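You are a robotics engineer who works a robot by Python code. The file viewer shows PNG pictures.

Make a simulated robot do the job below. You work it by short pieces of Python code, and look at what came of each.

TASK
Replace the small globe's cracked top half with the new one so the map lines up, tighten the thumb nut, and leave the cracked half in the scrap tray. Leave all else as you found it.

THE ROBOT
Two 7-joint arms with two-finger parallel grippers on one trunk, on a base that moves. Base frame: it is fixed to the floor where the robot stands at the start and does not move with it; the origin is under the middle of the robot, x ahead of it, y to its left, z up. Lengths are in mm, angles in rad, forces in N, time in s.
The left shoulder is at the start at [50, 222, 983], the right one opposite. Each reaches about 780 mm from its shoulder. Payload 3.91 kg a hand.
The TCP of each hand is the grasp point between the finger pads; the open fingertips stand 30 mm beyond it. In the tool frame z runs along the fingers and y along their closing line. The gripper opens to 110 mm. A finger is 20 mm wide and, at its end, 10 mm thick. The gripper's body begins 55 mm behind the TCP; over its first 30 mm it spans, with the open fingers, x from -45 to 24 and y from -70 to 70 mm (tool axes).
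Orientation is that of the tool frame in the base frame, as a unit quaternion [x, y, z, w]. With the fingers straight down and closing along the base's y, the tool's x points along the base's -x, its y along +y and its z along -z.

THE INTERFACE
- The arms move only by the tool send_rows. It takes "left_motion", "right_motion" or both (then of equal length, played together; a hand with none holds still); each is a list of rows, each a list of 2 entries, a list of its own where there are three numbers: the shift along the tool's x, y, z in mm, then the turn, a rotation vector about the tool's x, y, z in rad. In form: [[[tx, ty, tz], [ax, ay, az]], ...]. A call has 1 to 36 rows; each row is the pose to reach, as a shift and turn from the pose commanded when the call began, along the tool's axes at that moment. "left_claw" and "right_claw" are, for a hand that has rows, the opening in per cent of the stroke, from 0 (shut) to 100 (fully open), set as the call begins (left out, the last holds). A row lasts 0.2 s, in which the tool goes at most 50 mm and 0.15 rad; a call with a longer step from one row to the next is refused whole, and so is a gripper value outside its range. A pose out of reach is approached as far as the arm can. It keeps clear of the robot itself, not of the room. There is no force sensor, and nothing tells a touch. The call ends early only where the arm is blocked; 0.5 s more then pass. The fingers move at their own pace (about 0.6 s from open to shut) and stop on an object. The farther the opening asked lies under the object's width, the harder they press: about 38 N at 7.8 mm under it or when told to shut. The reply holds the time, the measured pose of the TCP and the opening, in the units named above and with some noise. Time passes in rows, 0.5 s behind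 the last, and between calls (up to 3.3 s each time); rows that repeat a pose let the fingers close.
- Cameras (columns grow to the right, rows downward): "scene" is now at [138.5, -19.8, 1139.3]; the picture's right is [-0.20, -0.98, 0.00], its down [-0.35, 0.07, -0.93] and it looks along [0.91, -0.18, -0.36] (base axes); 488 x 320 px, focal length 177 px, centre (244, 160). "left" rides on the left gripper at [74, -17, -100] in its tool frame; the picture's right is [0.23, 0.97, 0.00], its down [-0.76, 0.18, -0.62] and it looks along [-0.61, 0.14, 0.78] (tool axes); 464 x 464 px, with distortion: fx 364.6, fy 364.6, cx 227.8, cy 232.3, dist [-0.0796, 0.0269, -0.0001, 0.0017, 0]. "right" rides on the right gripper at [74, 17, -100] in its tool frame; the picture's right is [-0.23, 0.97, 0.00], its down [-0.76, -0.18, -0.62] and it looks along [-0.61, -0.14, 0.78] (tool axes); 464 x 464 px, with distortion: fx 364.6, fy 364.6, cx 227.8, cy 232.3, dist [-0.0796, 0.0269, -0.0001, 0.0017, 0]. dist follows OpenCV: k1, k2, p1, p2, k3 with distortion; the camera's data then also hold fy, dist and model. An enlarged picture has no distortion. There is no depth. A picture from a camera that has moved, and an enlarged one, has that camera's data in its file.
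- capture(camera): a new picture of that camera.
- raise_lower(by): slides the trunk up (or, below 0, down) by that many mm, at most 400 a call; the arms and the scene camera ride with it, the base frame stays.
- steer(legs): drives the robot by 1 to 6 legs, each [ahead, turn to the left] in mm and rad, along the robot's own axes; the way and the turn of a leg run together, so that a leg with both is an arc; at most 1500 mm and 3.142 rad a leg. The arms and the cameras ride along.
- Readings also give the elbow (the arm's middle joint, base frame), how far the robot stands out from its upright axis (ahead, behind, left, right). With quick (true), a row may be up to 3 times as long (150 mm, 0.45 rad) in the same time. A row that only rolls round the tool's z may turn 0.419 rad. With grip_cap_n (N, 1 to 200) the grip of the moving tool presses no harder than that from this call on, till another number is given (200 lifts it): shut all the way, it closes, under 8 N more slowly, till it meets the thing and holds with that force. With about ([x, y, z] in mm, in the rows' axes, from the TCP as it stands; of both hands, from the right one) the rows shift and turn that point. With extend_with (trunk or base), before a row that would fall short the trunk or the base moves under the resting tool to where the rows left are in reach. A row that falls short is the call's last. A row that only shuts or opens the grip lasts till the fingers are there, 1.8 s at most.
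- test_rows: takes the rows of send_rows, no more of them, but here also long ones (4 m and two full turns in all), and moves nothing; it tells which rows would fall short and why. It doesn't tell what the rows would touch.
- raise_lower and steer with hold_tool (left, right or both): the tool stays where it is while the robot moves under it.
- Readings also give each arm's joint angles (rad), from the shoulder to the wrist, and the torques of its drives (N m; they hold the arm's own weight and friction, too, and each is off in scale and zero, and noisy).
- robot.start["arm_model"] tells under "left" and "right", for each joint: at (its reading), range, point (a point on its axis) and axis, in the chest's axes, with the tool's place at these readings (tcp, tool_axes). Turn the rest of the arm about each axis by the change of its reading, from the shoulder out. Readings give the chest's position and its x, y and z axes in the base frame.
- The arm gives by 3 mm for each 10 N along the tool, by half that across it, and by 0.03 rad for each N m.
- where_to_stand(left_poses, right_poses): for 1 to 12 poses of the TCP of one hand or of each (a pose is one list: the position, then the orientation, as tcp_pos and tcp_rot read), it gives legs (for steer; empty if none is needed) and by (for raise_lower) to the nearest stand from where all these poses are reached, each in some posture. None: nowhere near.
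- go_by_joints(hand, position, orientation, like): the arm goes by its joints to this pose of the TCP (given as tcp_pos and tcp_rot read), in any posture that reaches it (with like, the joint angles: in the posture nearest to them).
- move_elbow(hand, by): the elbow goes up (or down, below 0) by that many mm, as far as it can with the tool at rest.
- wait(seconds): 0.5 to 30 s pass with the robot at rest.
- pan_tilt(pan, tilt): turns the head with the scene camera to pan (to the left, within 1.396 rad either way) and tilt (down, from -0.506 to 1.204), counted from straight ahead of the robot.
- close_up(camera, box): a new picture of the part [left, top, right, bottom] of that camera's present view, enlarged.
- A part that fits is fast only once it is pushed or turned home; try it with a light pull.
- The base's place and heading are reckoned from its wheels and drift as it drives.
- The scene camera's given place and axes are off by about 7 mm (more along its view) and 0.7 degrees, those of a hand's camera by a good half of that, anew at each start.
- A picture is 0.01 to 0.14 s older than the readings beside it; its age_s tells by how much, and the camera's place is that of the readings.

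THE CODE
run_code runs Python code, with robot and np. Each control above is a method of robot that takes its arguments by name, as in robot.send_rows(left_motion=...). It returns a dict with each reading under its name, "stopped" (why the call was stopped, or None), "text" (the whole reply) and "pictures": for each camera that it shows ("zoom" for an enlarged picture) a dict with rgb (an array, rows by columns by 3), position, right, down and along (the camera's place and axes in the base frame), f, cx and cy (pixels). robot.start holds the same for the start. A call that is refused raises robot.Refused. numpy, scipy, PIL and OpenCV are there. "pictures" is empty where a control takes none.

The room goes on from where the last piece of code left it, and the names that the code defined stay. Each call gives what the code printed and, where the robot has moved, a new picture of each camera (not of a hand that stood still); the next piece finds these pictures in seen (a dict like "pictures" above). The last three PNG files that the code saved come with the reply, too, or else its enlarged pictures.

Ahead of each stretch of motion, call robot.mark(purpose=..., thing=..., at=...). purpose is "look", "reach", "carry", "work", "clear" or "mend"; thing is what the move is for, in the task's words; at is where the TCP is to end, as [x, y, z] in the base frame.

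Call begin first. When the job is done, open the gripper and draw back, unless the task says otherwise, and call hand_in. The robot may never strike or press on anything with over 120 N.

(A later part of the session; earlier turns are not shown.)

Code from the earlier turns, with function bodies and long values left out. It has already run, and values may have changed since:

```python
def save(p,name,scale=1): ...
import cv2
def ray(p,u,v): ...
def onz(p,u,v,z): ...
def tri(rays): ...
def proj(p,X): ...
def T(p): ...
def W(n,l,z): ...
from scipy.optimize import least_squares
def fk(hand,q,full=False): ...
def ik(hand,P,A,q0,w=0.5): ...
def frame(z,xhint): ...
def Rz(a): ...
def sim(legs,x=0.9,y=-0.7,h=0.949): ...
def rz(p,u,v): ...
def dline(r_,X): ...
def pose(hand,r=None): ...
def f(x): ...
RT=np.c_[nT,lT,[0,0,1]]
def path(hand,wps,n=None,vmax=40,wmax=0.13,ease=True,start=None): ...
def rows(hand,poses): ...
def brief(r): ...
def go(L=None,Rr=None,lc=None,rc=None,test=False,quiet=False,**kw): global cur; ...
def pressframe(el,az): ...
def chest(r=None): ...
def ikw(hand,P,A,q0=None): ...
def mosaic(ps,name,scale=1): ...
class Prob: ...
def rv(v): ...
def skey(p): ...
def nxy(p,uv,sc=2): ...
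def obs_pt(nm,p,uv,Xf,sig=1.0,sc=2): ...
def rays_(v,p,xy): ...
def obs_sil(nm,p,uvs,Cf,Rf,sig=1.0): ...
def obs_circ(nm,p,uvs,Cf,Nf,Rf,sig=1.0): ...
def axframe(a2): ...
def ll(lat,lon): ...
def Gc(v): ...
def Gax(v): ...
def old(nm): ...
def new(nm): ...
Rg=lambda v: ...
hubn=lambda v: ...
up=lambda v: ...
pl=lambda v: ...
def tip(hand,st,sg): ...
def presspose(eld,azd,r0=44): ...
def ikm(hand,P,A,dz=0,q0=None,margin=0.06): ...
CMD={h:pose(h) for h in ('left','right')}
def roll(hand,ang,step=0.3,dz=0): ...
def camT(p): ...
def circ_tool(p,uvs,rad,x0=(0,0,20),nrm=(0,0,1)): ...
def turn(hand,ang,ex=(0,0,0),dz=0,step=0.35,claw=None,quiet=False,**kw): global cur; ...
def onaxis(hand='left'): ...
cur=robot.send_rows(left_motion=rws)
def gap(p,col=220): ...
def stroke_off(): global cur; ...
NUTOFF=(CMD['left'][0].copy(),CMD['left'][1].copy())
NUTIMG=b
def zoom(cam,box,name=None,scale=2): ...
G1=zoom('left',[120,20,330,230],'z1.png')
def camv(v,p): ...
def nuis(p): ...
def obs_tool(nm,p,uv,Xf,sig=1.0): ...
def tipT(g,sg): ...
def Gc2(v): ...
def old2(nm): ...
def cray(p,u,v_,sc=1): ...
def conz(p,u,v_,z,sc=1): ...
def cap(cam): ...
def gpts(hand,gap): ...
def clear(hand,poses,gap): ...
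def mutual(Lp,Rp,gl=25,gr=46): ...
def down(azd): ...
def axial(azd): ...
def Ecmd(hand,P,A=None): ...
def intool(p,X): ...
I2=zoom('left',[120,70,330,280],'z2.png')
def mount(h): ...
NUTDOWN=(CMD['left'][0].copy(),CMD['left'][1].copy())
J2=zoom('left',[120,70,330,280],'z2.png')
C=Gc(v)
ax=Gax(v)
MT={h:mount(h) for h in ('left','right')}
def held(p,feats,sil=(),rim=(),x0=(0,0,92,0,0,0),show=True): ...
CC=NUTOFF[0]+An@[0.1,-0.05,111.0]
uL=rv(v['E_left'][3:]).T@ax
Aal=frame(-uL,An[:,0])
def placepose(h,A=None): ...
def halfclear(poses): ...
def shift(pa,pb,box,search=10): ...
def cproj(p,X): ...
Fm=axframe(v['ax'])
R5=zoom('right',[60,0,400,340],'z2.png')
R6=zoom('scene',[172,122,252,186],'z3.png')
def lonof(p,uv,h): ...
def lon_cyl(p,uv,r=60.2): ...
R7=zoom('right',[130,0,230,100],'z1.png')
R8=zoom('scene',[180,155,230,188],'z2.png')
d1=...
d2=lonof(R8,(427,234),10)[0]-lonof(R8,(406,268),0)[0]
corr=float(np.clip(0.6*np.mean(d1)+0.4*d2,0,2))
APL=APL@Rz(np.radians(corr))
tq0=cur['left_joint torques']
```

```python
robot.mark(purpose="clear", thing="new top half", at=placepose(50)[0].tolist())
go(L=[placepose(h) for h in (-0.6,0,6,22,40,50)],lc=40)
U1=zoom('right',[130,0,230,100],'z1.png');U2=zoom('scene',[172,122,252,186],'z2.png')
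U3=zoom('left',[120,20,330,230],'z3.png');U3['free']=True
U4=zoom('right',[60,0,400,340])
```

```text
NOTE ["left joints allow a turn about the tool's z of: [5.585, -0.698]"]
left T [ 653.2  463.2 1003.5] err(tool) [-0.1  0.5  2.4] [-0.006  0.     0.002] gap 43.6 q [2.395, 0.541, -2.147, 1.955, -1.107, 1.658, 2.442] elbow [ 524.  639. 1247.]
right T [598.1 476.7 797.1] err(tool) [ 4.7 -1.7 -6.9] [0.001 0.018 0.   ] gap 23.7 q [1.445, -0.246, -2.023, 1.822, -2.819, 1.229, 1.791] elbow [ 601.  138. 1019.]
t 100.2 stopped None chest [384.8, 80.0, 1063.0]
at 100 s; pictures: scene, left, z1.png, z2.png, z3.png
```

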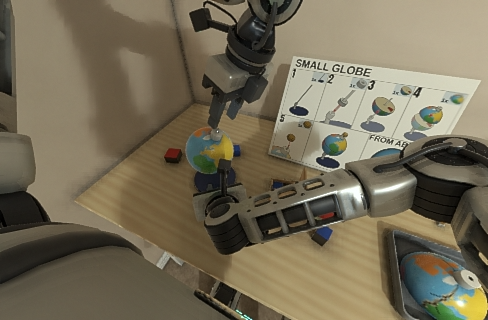

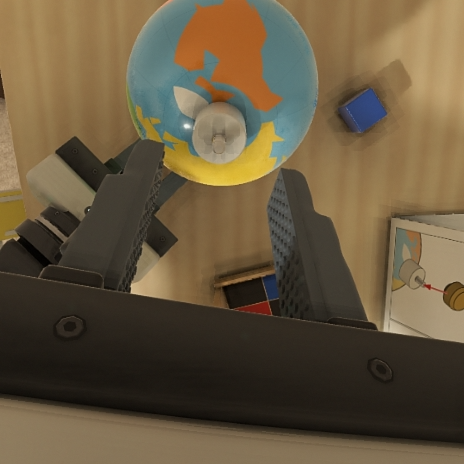

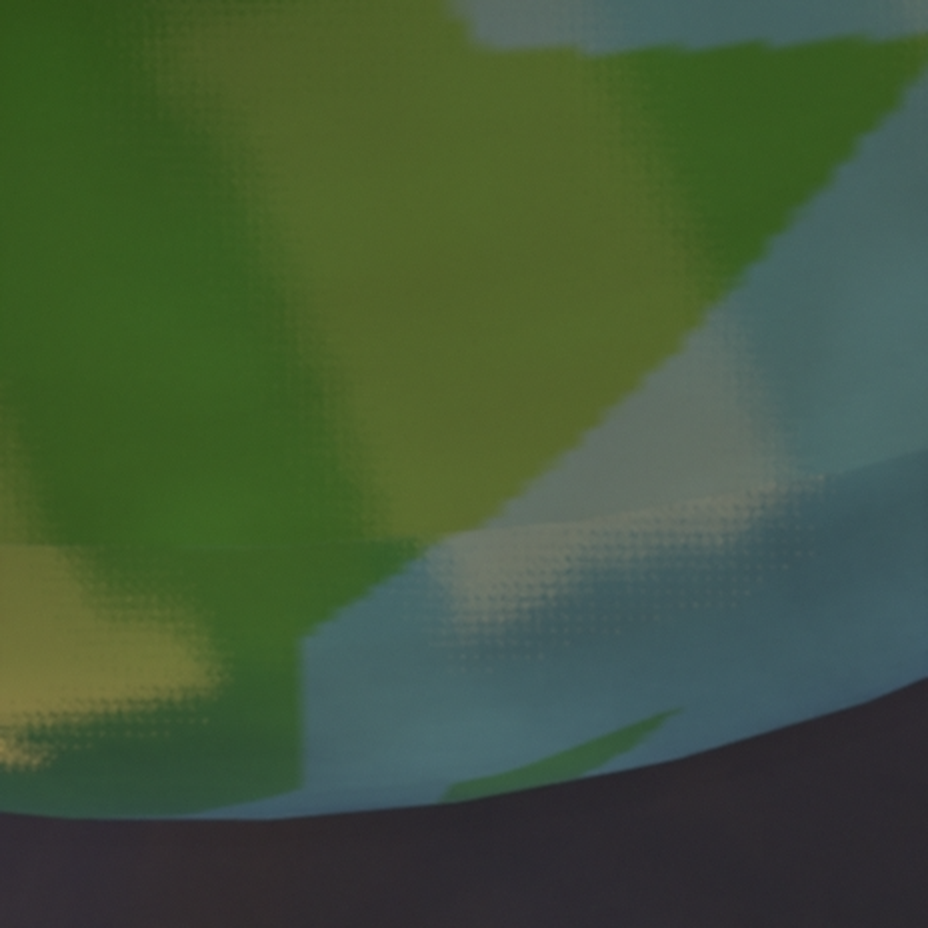

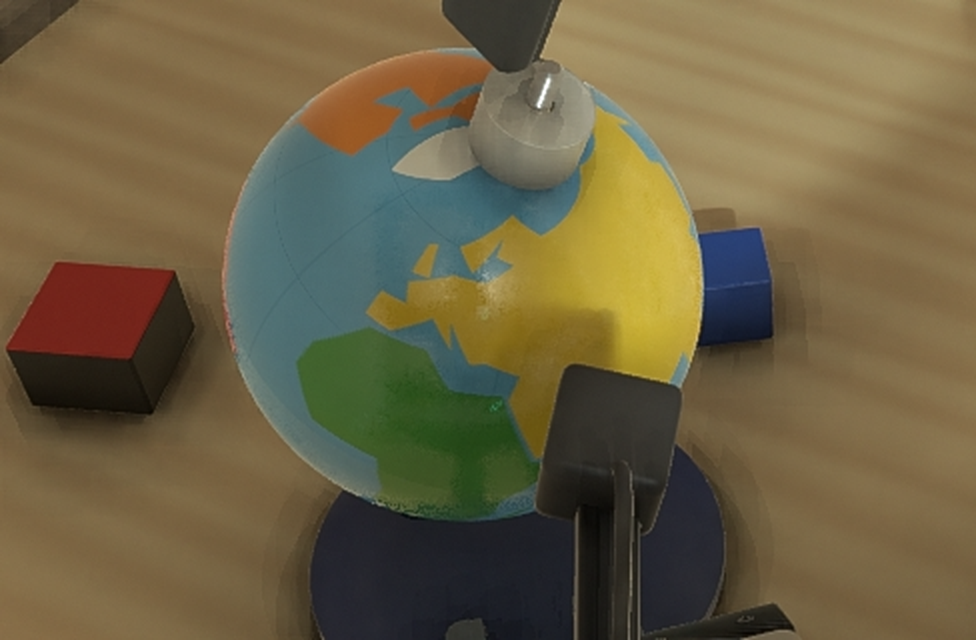

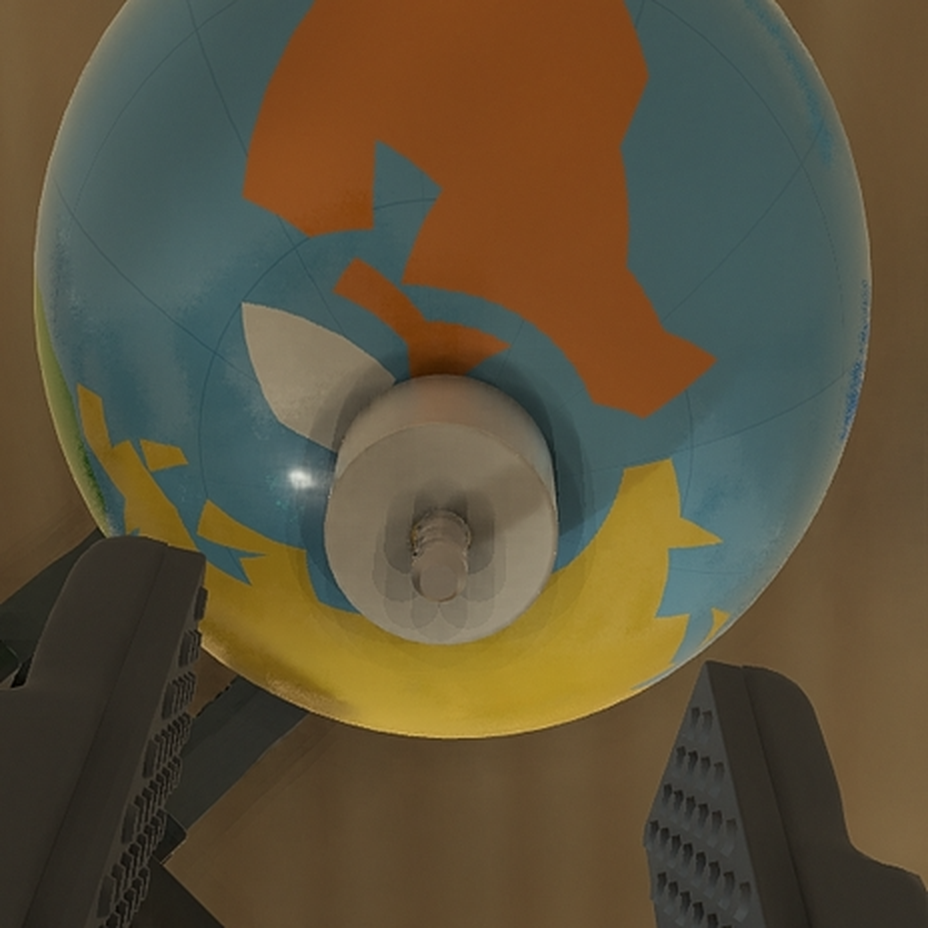

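```python
def ontool(p,uv,z):
    o,Rc=MT[p['cam']];d=Rc@np.r_[nxy(p,uv)[0],1];return o+d*(z-o[2])/d[2]
def tipcmd(p,uv):
    P,A=p['cmd']['left'];z=(A.T@(CC+86.2*uL-P))[2];X=ontool(p,uv,z);return X.round(2),P+A@X
U5=zoom('left',[180,110,260,190],'z3.png')
for p,uv in [(G1,(452,548)),(U3,(438,579))]:
    a_,b_=tipcmd(p,uv);print(a_,T(b_),T(b_-(CC+86.2*uL)))
print(held(U3,[('green',241,302),('hud1',376,141),('hud2',442,189),('hud3',403,283),('alaska',718,358),('alaska2',646,418),('kam',723,543),('newf',243,196)],sil=[(34,265),(872,290),(450,739),(105,3),(785,3),(780,590)],rim=[(324,530),(557,530),(440,421),(440,644)],x0=(0,0,141,0,0,0))[0])
PNd,AN=NUTDOWN
Lp=path('left',[(W(700,560,1025),RT@frame([0,0.17,-1],[0.4,0.9,0])),(PNd+[0,0,135],AN),(PNd+[0,0,30],AN),(PNd+[0,0,8],AN)],vmax=42)
print(clear('left',Lp,44))
t=go(L=Lp,test=True)
if 'every row' in t['text'] and min(c[0] for c in clear('left',Lp,44))>12:
    robot.mark(purpose="reach", thing="thumb nut", at=PNd.tolist())
    go(L=Lp)
    V1=zoom('left',[120,70,330,280],'z1.png');V1['free']=True
```

```text
[-1.37  0.71 64.8 ] [653.927 483.597 954.793] [ 1.264 -0.721 -0.32 ]
[-0.85 -0.75 55.2 ] [651.6   484.078 955.013] [-1.064 -0.24  -0.1  ]
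centre [ -0.88  -0.26 139.59] tilt [-0.005  0.   ] spin 107.05 rms 1.51
[ -0.877  -0.264 139.586]
[(21, 218), (43, 227), (67, 230), (76, 226), (80, 201), (85, 166), (83, 131), (66, 94), (51, 54), (49, 24), (49, 11)]
11 rows: every row is in reach
NOTE ["left joints allow a turn about the tool's z of: [4.538, -1.396]"]
left T [742.  642.3 799.6] err(tool) [ 0.2 -0.1  2.1] [-0.003  0.005  0.001] gap 43.6 q [1.791, 1.082, -2.121, 1.587, -1.47, 1.216, 1.539] elbow [ 493.  756. 1087.]
right T [598.1 476.5 797.1] err(tool) [ 4.6 -1.6 -7. ] [0.001 0.018 0.   ] gap 23.7 q [1.443, -0.246, -2.025, 1.82, -2.82, 1.229, 1.792] elbow [ 601.  138. 1019.]
t 102.9 stopped None chest [384.9, 80.4, 1063.0]
at 103 s; pictures: scene, left, z3.png, z1.png
```

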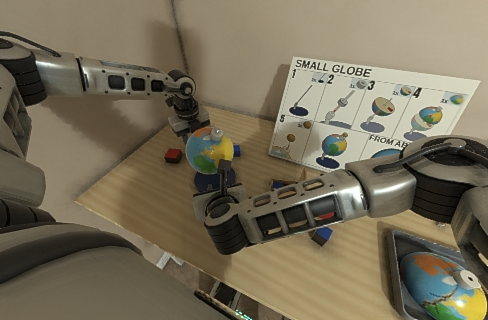

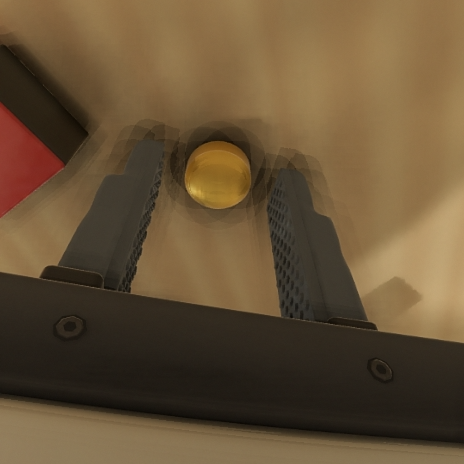

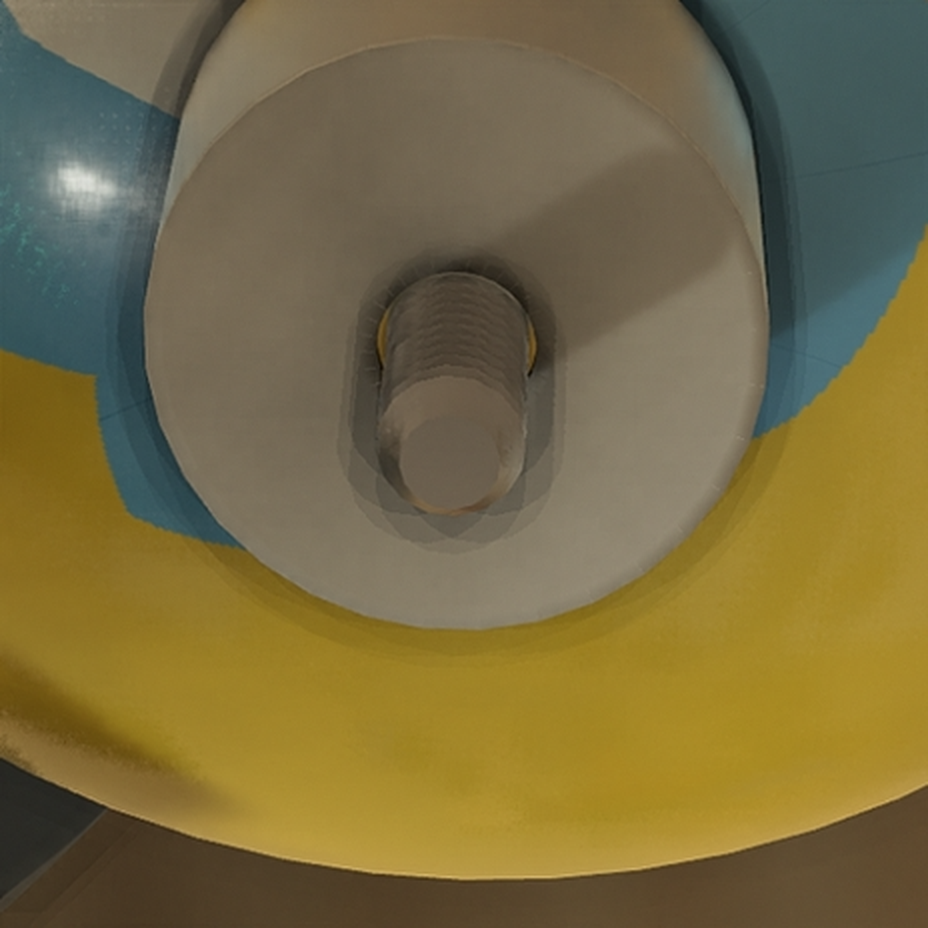

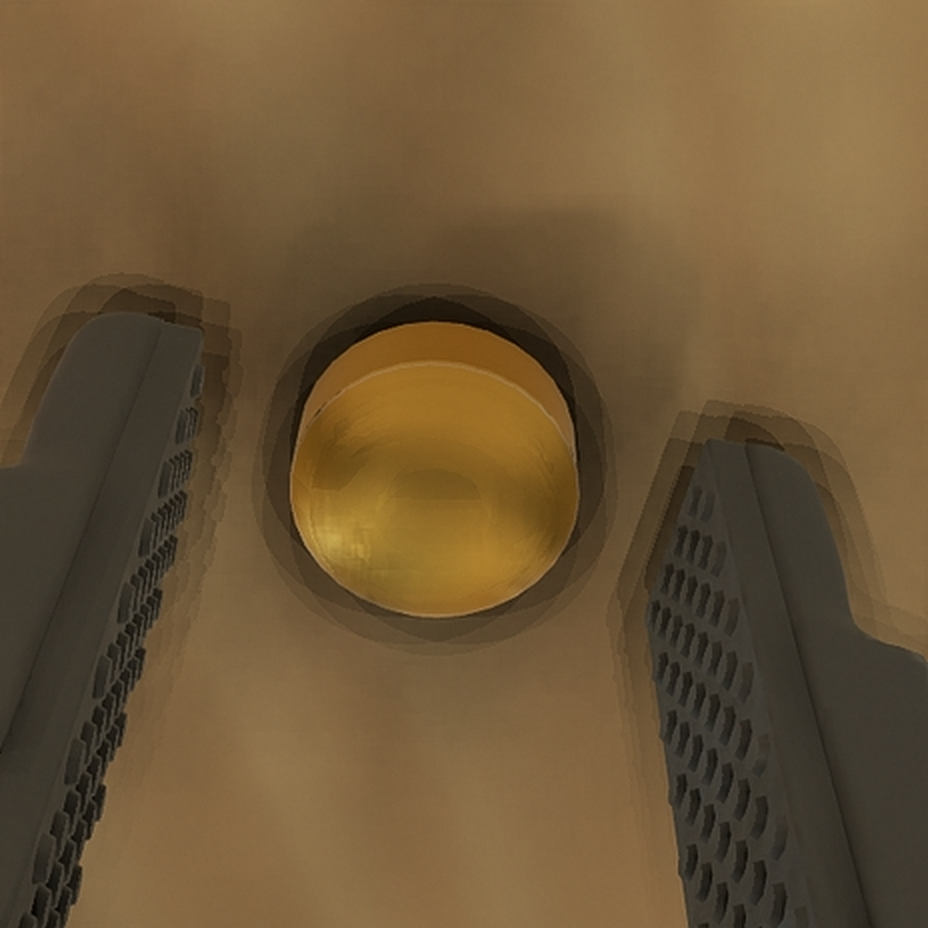

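```python
print(circ_tool(V1,[(290,489),(579,489),(435,360),(435,618)],13.1),circ_tool(J2,[(285,529),(585,529),(435,397),(435,660)],13.1),circ_tool(I2,[(286,537),(587,537),(436,406),(436,673)],13.1))
go(L=[(PNd+[0,0,2.5],AN),(PNd+[0,0,0.0],AN)],quiet=True)
go(L=[(PNd,AN)],lc=0)
V2=zoom('left',[120,70,330,280],'z1.png')
```

```text
(array([-0.21, -0.34, 25.38]), array([-0.15, -0.15,  0.15,  0.13])) (array([-0.23, -0.11, 18.73]), array([-0.15, -0.15,  0.15,  0.13])) (array([-0.08,  0.04, 16.71]), array([-0.26, -0.26,  0.27,  0.22]))
NOTE ["left joints allow a turn about the tool's z of: [4.538, -1.396]"]
NOTE ["left joints allow a turn about the tool's z of: [4.538, -1.396]"]
left T [741.3 643.3 791.2] err(tool) [ 0.8 -1.2  2.5] [-0.001  0.004  0.001] gap 24.9 q [1.77, 1.077, -2.122, 1.576, -1.473, 1.197, 1.534] elbow [ 494.  752. 1085.]
right T [598.1 476.5 797.1] err(tool) [ 4.6 -1.6 -7. ] [-0.001  0.018 -0.001] gap 23.8 q [1.445, -0.246, -2.025, 1.82, -2.82, 1.229, 1.792] elbow [ 601.  138. 1019.]
t 104.6 stopped None chest [385.0, 80.4, 1062.9]
at 105 s; pictures: scene, left, z1.png
```

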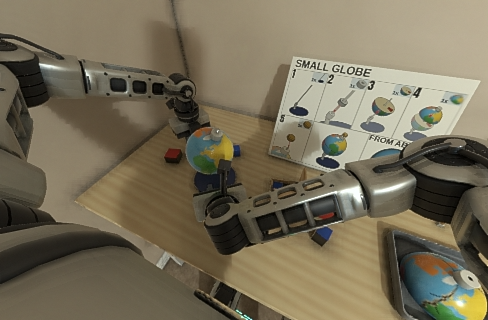

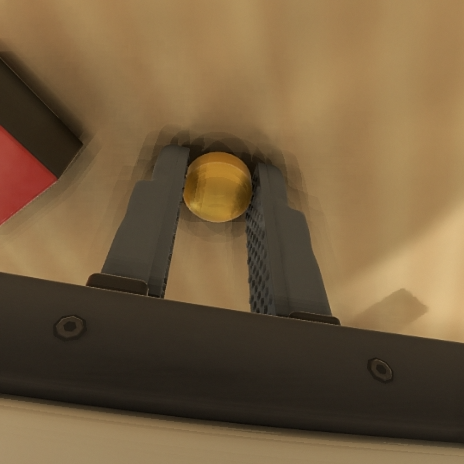

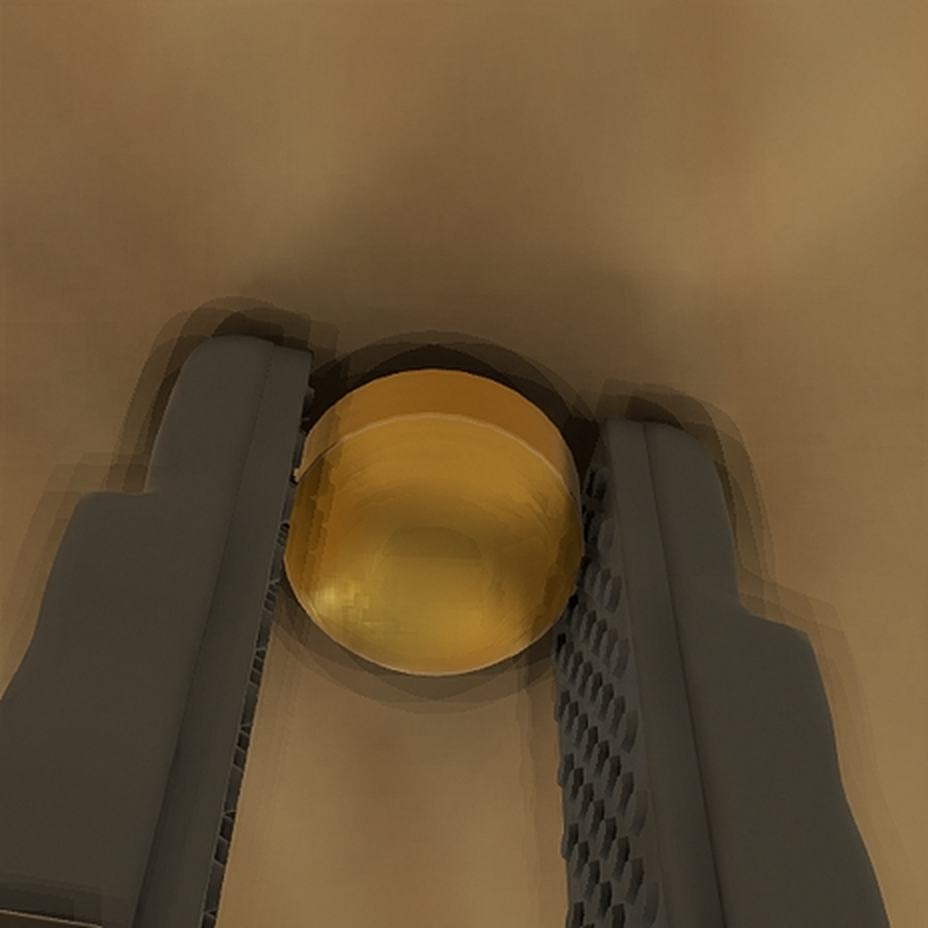

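```python
NB,_=circ_tool(V2,[(284,543),(583,543),(433,412),(433,675)],13.1);print(NB)
AS=Aal.copy()
def nutpose(h,off=(0,0),A=None):
    """nut's top rim at height h on the axis"""
    A=AS if A is None else A
    return (CC+h*uL+A@np.array([off[0],off[1],0])-A@NB,A)
print('top rim height at nut-off',(NUTOFF[0]+NUTOFF[1]@[0,0,16.7]-CC)@uL)
Lp=path('left',[(PNd+[0,0,40],AN),(PNd+[0,0,150],AN),(W(700,555,1020),RT@frame([0,0.17,-1],[0.2,0.95,0])),nutpose(128),nutpose(107)],vmax=40)
print(clear('left',Lp,25))
t=go(L=Lp,test=True)
if 'every row' in t['text']:
    robot.mark(purpose="carry", thing="thumb nut", at=nutpose(91)[0].tolist())
    go(L=Lp)
    V3=zoom('left',[120,70,330,280],'z1.png');V3['free']=True
    V4=zoom('scene',[190,110,250,150],'z2.png')
```

```text
[-1.12 -0.03 17.69]
top rim height at nut-off 94.29788726550751
[(49, 21), (53, 59), (69, 98), (84, 135), (88, 165), (80, 195), (70, 219), (61, 227), (37, 226), (18, 224), (20, 220), (16, 211), (4, 197)]
13 rows: every row is in reach
NOTE ["left joints allow a turn about the tool's z of: [5.934, -0.175]"]
left T [653.6 469.6 987.9] err(tool) [-1.6  0.7  2.5] [ 0.    -0.002 -0.003] gap 24.9 q [2.304, 0.597, -2.082, 1.976, -1.18, 1.702, 2.918] elbow [ 536.  650. 1222.]
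right T [598.1 476.5 797.1] err(tool) [ 4.6 -1.6 -7. ] [-0.001  0.018 -0.001] gap 23.7 q [1.45, -0.244, -2.019, 1.826, -2.813, 1.23, 1.789] elbow [ 599.  138. 1018.]
t 107.7 stopped None chest [384.4, 79.8, 1060.8]
at 108 s; pictures: scene, left, z1.png, z2.png
```

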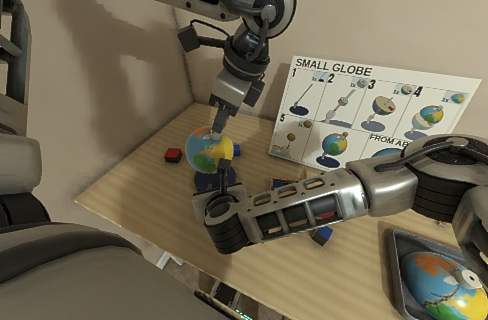

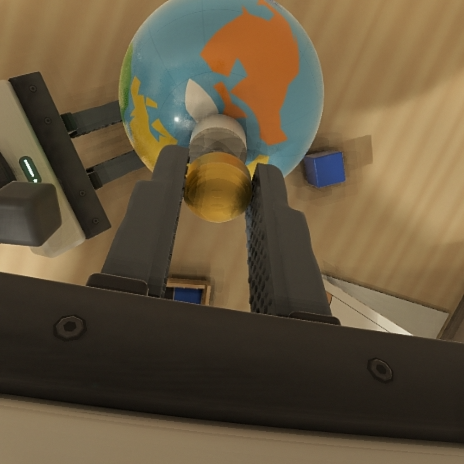

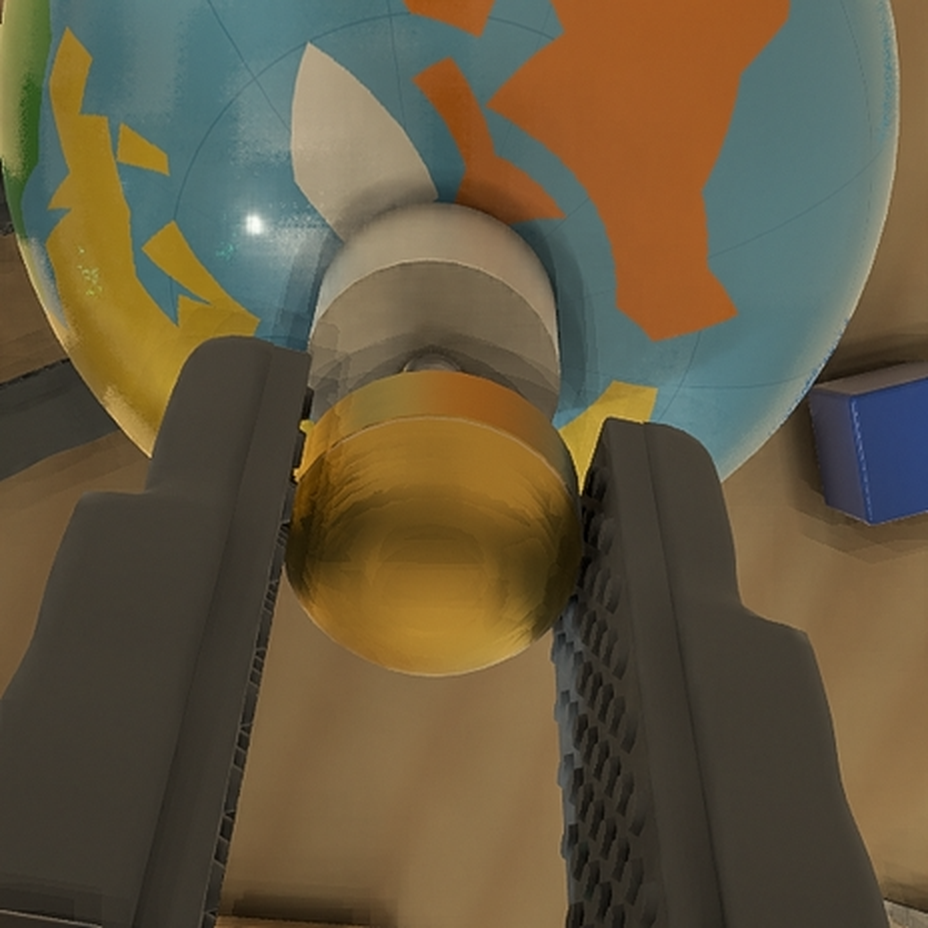

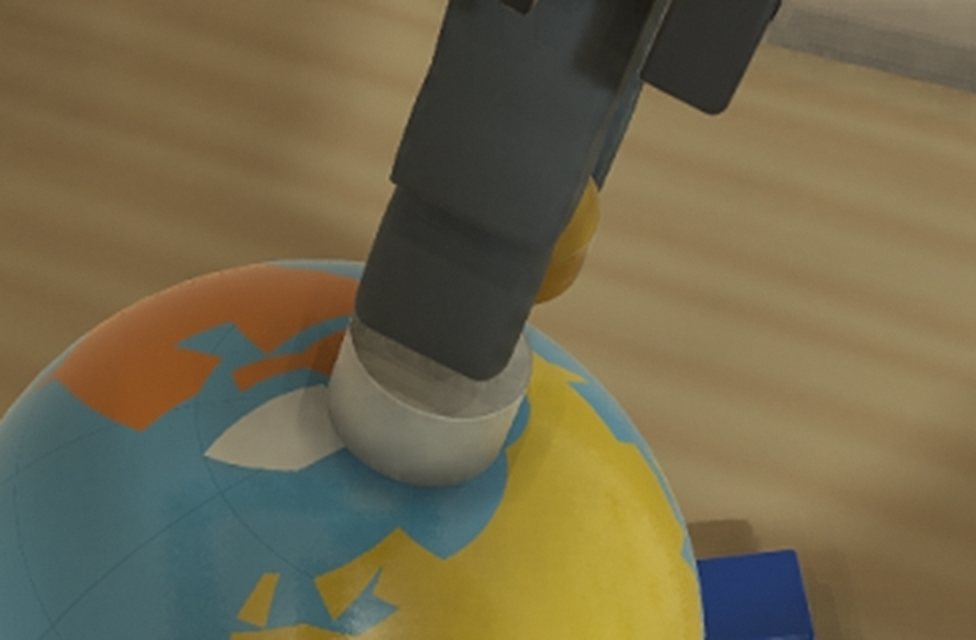

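```python
def edgecirc(p,c0,rad,angs,fixz=None,span=0.7):
    """refine a circle (tool frame, normal z) on image edges"""
    o,Rc=MT[p['cam']];g=cv2.GaussianBlur(p['rgb'].astype(np.float32),(0,0),0.7)
    def pr(X):
        Y=(X-o)@Rc;return np.c_[Y[:,0]/Y[:,2]*p['f']+p['cx'],Y[:,1]/Y[:,2]*p['f']+p['cy']]
    c=np.array(c0,float)
    for it in range(3):
        pts=[]
        for a in np.radians(angs):
            rs=rad+np.linspace(-span,span,29);X=c+np.outer(rs,[np.cos(a),np.sin(a),0]);uv=pr(X).astype(np.float32)
            s=cv2.remap(g,uv[None,:,0],uv[None,:,1],cv2.INTER_LINEAR)[0];d=np.linalg.norm(s[4:]-s[:-4],axis=1);k=d.argmax()+2;pts.append(uv[k])
        pts=np.array(pts);d=np.c_[nxy(p,pts,1),np.ones(len(pts))]@Rc.T
        def f(x):
            cc=np.r_[x[:2],fixz if fixz is not None else x[2]];t=(cc[2]-o[2])/d[:,2];return np.linalg.norm(o+d*t[:,None]-cc,axis=1)-rad
        s=least_squares(f,c,loss='soft_l1',f_scale=0.05);c=np.r_[s.x[:2],fixz if fixz is not None else s.x[2]]
    return c.round(2),round(float(np.median(np.abs(s.fun))),3)
front=np.arange(-70,50,5)
for p,hz_,nz,h0,n0 in [(NUTIMG,37.0,16.7,circ_tool(NUTIMG,[(440,311),(345,343),(535,347)],13.15)[0],(-0.1,0,16.7)),(V3,50.7,17.7,None,NB)]:
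    pts=[(440,311),(345,343),(535,347)] if p is NUTIMG else [(435,258),(345,291),(525,293)]
    X=np.array([ontool(p,uv,hz_) for uv in pts]);c0=least_squares(lambda c:np.linalg.norm(X[:,:2]-c,axis=1)-13.15,[0,0]).x
    print('hub',edgecirc(p,np.r_[c0,hz_],13.15,front,hz_),edgecirc(p,np.r_[c0,hz_],13.15,front))
    allang=np.r_[np.arange(-60,45,6),np.arange(120,240,6)]
    print('nut top',edgecirc(p,n0,13.1,allang,nz),edgecirc(p,n0,13.1,allang),'nut bottom',edgecirc(p,np.array(n0)+[0,0,8.4],13.1,np.arange(-55,35,5),nz+8.4))
```

```text
hub (array([-1.  , -0.36, 37.  ]), 0.041) (array([-1.22, -0.31, 37.53]), 0.027)
nut top (array([ 0.13, -0.01, 16.7 ]), 0.063) (array([ 0.27, -0.03, 16.43]), 0.09) nut bottom (array([-0.03, -0.09, 25.1 ]), 0.047)
hub (array([-1.89, -1.05, 50.7 ]), 0.013) (array([-1.52, -1.09, 49.78]), 0.042)
nut top (array([-1.24, -0.03, 17.7 ]), 0.05) (array([-1.17, -0.04, 17.6 ]), 0.05) nut bottom (array([-1.29, -0.04, 26.1 ]), 0.045)
at 108 s; pictures: none, as the robot has not moved
```

```python
NB=np.array([-1.2,-0.03,17.65]);OFF=np.array([0.3,-0.7])
robot.mark(purpose="carry", thing="thumb nut", at=nutpose(91,OFF)[0].tolist())
tq0=cur['left_joint torques']
go(L=[nutpose(h,OFF) for h in (104,100,96.5,93.5,91.5,90.3)])
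print(tq0,cur['left_joint torques'])
V5=zoom('left',[120,70,330,280],'z1.png');print(gap(V5))
print('hub',edgecirc(V5,(-2,-0.3,35.5),13.15,front,span=1.0),'nut',edgecirc(V5,NB,13.1,allang,17.65))
V6=zoom('right',[60,0,400,340]);print(shift(U4,V6,(200,150,420,270)))
```

```text
NOTE ["left joints allow a turn about the tool's z of: [5.934, -0.175]"]
left T [651.8 475.6 976.7] err(tool) [-0.7 -0.1 -1.5] [-0.    -0.002 -0.001] gap 24.9 q [2.286, 0.618, -2.098, 2.005, -1.213, 1.679, 2.927] elbow [ 534.  656. 1218.]
right T [598.2 476.6 797.1] err(tool) [ 4.7 -1.6 -6.9] [-0.001  0.018 -0.001] gap 23.7 q [1.449, -0.244, -2.019, 1.824, -2.813, 1.23, 1.789] elbow [ 599.  138. 1018.]
t 109.0 stopped None chest [384.2, 79.7, 1061.0]
[9.87, -1.1, 4.31, -2.16, -0.22, 0.4, 0.03] [7.68, -1.53, 2.65, -1.36, 0.11, 0.36, -0.1]
(np.float64(164.8), np.float64(184.8), np.float64(20.1))
hub (array([-2.26,  0.  , 36.1 ]), 0.01) nut (array([-1.17, -0.05, 17.65]), 0.065)
(array([-0.77,  0.09]), 0.995)
at 109 s; pictures: scene, left, z1.png
```

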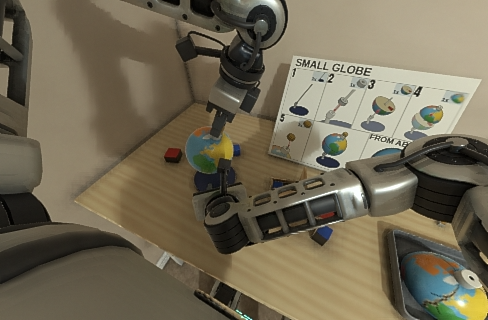

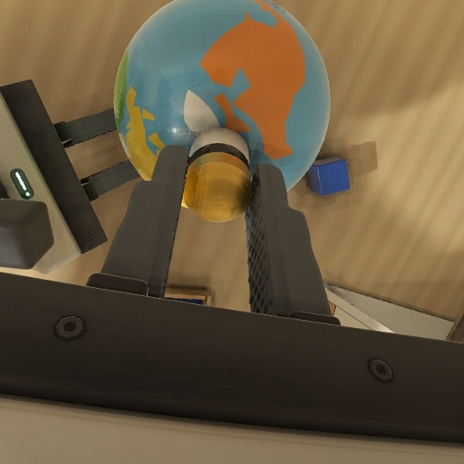

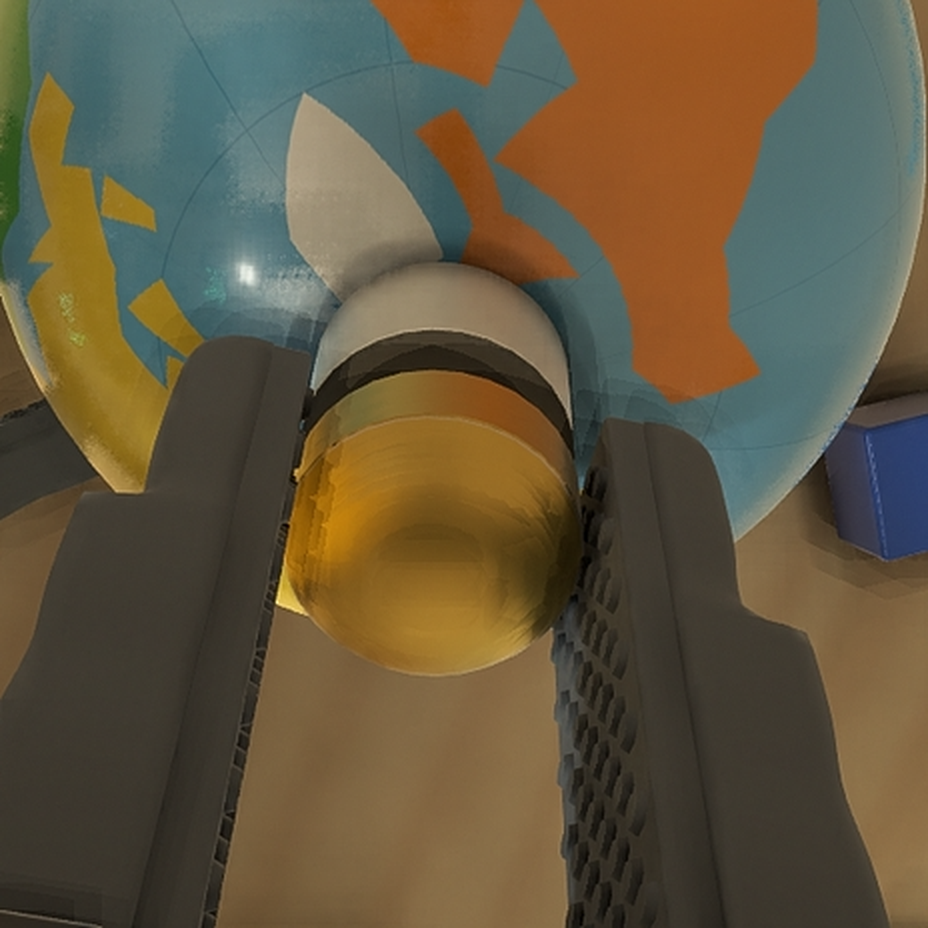

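```python
robot.mark(purpose="work", thing="thumb nut", at=nutpose(88,OFF)[0].tolist())
turn('left',5.7,ex=(-1.2,0,0),dz=0.8,step=0.36)
print(cur['left_joint torques'])
V7=zoom('left',[120,70,330,280],'z1.png');print(gap(V7))
V8=zoom('right',[60,0,400,340],'z2.png');print(shift(U4,V8,(200,150,420,270)))
```

```text
NOTE ["left joints allow a turn about the tool's z of: [0.175, -5.934]"]
left T [651.4 475.7 975. ] err(tool) [-0.9 -0.6 -0.7] [-0.003 -0.003 -0.003] gap 24.8 q [2.121, 0.681, -1.902, 2.009, -1.299, 1.82, -2.717] elbow [ 548.  670. 1181.]
right T [598.  476.5 797.1] err(tool) [ 4.6 -1.6 -7. ] [-0.001  0.018 -0.001] gap 23.8 q [1.45, -0.244, -2.019, 1.826, -2.813, 1.23, 1.789] elbow [ 599.  138. 1018.]
t 112.6 stopped None chest [384.1, 79.7, 1060.6]
[7.9, -0.59, 3.32, -0.94, 0.0, 0.13, -0.08]
(np.float64(166.9), np.float64(185.6), np.float64(18.7))
(array([-1.15, -1.05]), 0.995)
at 113 s; pictures: scene, left, z1.png, z2.png
```

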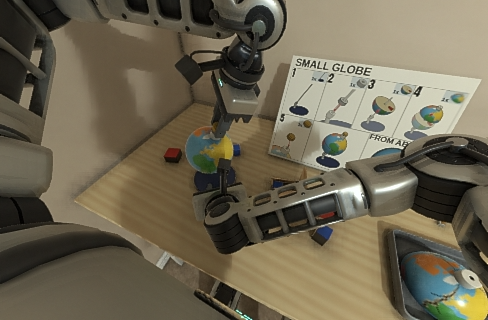

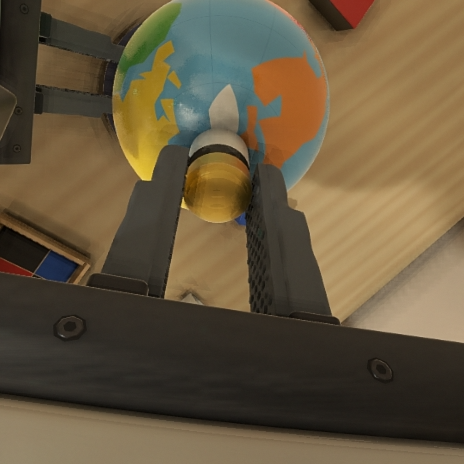

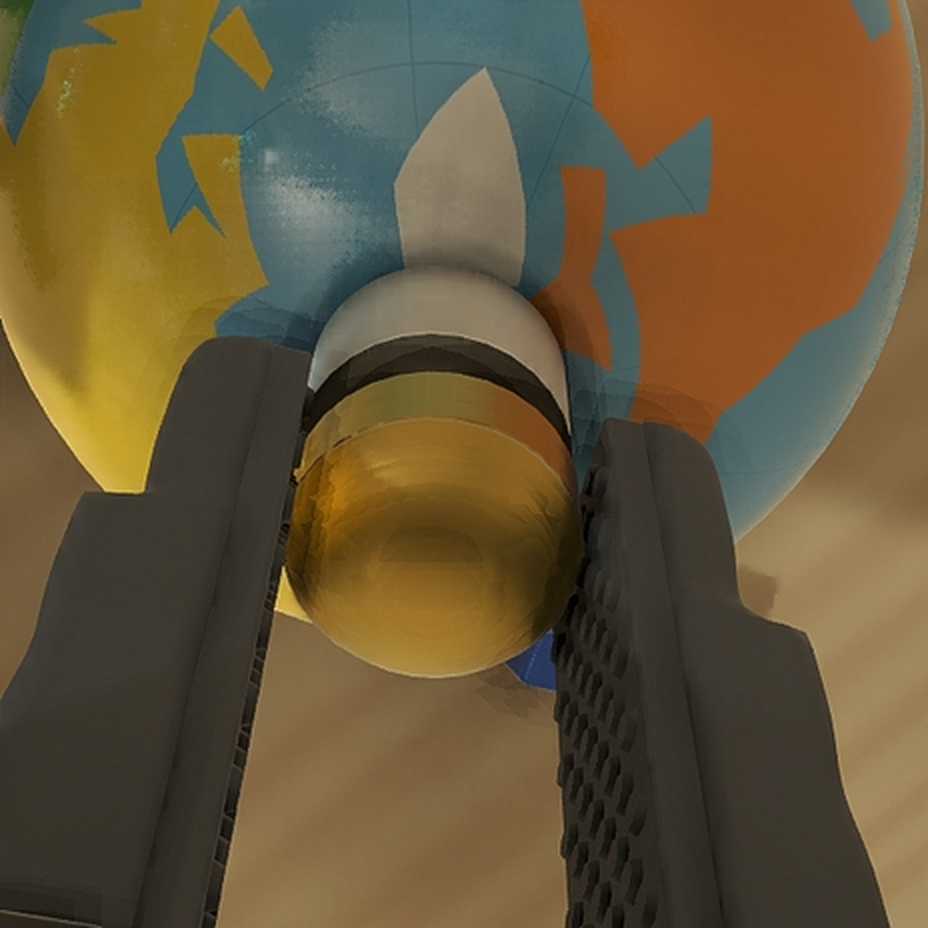

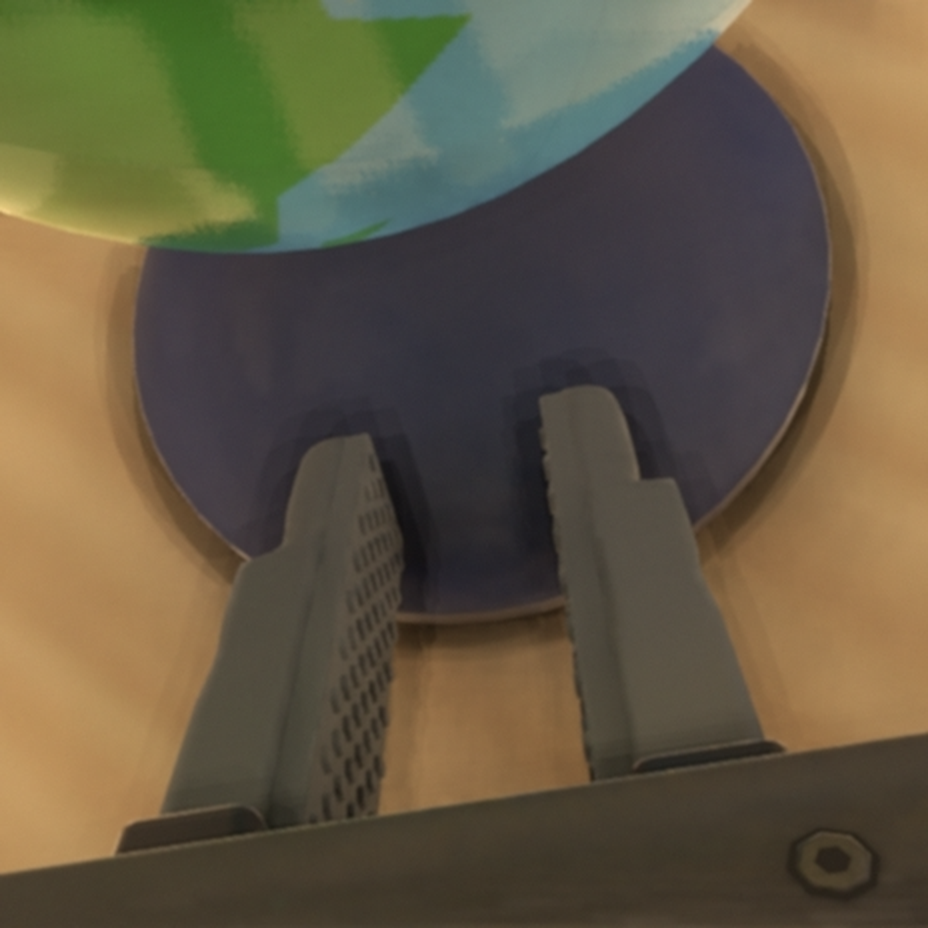

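```python
P0,A0=CMD['left']
go(L=[(P0+3.8*uL,A0)])
print(cur['left_joint torques'])
V9=zoom('left',[120,70,330,280],'z1.png');print(gap(V9))
```

```text
NOTE ["left joints allow a turn about the tool's z of: [0.175, -5.934]"]
left T [651.3 475.6 975.1] err(tool) [-0.8 -0.6  3. ] [-0.003 -0.003 -0.003] gap 24.8 q [2.121, 0.679, -1.901, 2.011, -1.297, 1.822, -2.717] elbow [ 548.  670. 1181.]
right T [598.  476.6 797.1] err(tool) [ 4.6 -1.7 -6.9] [-0.001  0.018 -0.001] gap 23.8 q [1.45, -0.244, -2.018, 1.827, -2.813, 1.232, 1.789] elbow [ 599.  138. 1018.]
t 113.0 stopped None chest [384.7, 79.8, 1060.5]
[10.36, -1.8, 4.84, -1.2, 0.46, 0.68, -0.07]
(np.float64(167.0), np.float64(185.6), np.float64(18.6))
at 113 s; pictures: scene, z1.png
```

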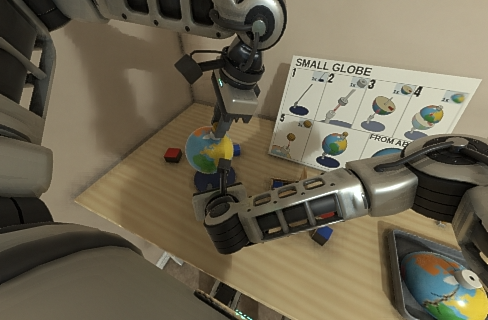

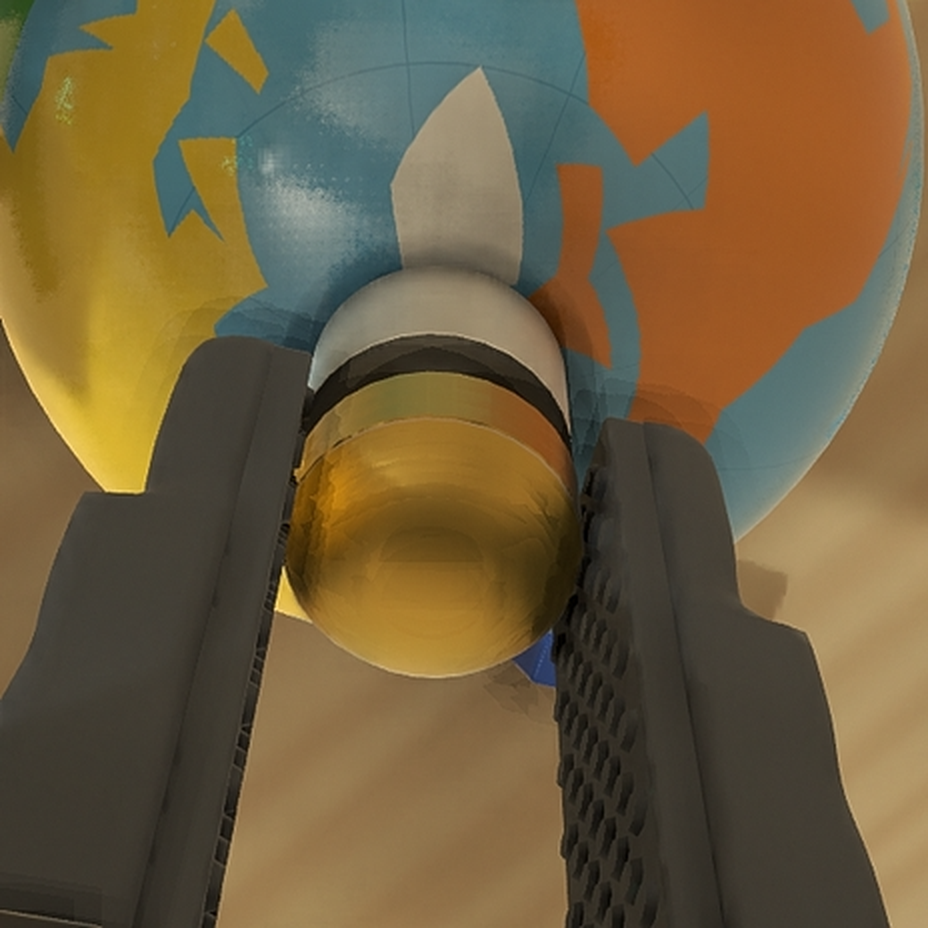

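```python
def rewind(shift_,ang=-5.7):
    global cur
    s=[float(x) for x in shift_];n=int(np.ceil((abs(ang)-0.15)/0.4));sg=np.sign(ang)
    rws=[[s,[0,0,0.0]],[s,[0,0,sg*0.15]]]+[[s,[0,0,sg*(0.15+(abs(ang)-0.15)*(i+1)/n)]] for i in range(n)]
    cur=robot.send_rows(left_motion=rws,left_claw=34)
    P0,A0=CMD['left'];CMD['left']=(P0+A0@np.array(s),A0@Rz(ang))
    if cur['stopped']: print(cur['stopped'])
    p=zoom('left',[120,70,330,280],'z1.png')
    c,e=edgecirc(p,(0,0,17.5),13.1,allang,span=1.6);c,e=edgecirc(p,c,13.1,allang)
    print('open: nut',c,e,'gap',gap(p));return c,e
c,e=rewind([-1.2,0,2.2])
P0,A0=CMD['left']
adj=np.r_[np.clip(c[:2],-1.5,1.5),0] if e<0.15 else np.zeros(3)
go(L=[(P0+A0@adj,A0)],lc=0,quiet=True)
a=zoom('left',[120,70,330,280],'z2.png');print('closed',gap(a),edgecirc(a,(0,0,17.5),13.1,allang))
turn('left',5.7,dz=0.9,step=0.39)
b=zoom('left',[120,70,330,280],'z3.png');print(gap(b),cur['left_joint torques'])
```

```text
open: nut [ 0.47  0.44 16.12] 0.053 gap (np.float64(163.2), np.float64(181.0), np.float64(17.7))
NOTE ["left joints allow a turn about the tool's z of: [5.934, -0.175]"]
closed (np.float64(162.6), np.float64(180.4), np.float64(17.8)) (array([ 0.2 , -0.06, 16.61]), 0.075)
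NOTE ["left joints allow a turn about the tool's z of: [0.175, -5.934]"]
left T [652.6 475.9 973.5] err(tool) [-1.  -0.6  1.4] [-0.002 -0.002 -0.   ] gap 24.5 q [2.136, 0.674, -1.927, 2.007, -1.293, 1.801, -2.726] elbow [ 547.  666. 1185.]
right T [598.2 476.5 797.1] err(tool) [ 4.7 -1.5 -6.9] [-0.001  0.018 -0.001] gap 23.7 q [1.45, -0.244, -2.019, 1.826, -2.813, 1.232, 1.789] elbow [ 599.  138. 1018.]
t 120.6 stopped None chest [384.6, 79.7, 1060.8]
(np.float64(164.2), np.float64(180.6), np.float64(16.4)) [9.3, -0.79, 3.86, -0.42, 0.47, 0.91, -0.08]
at 121 s; pictures: scene, z1.png, z2.png, z3.png
```

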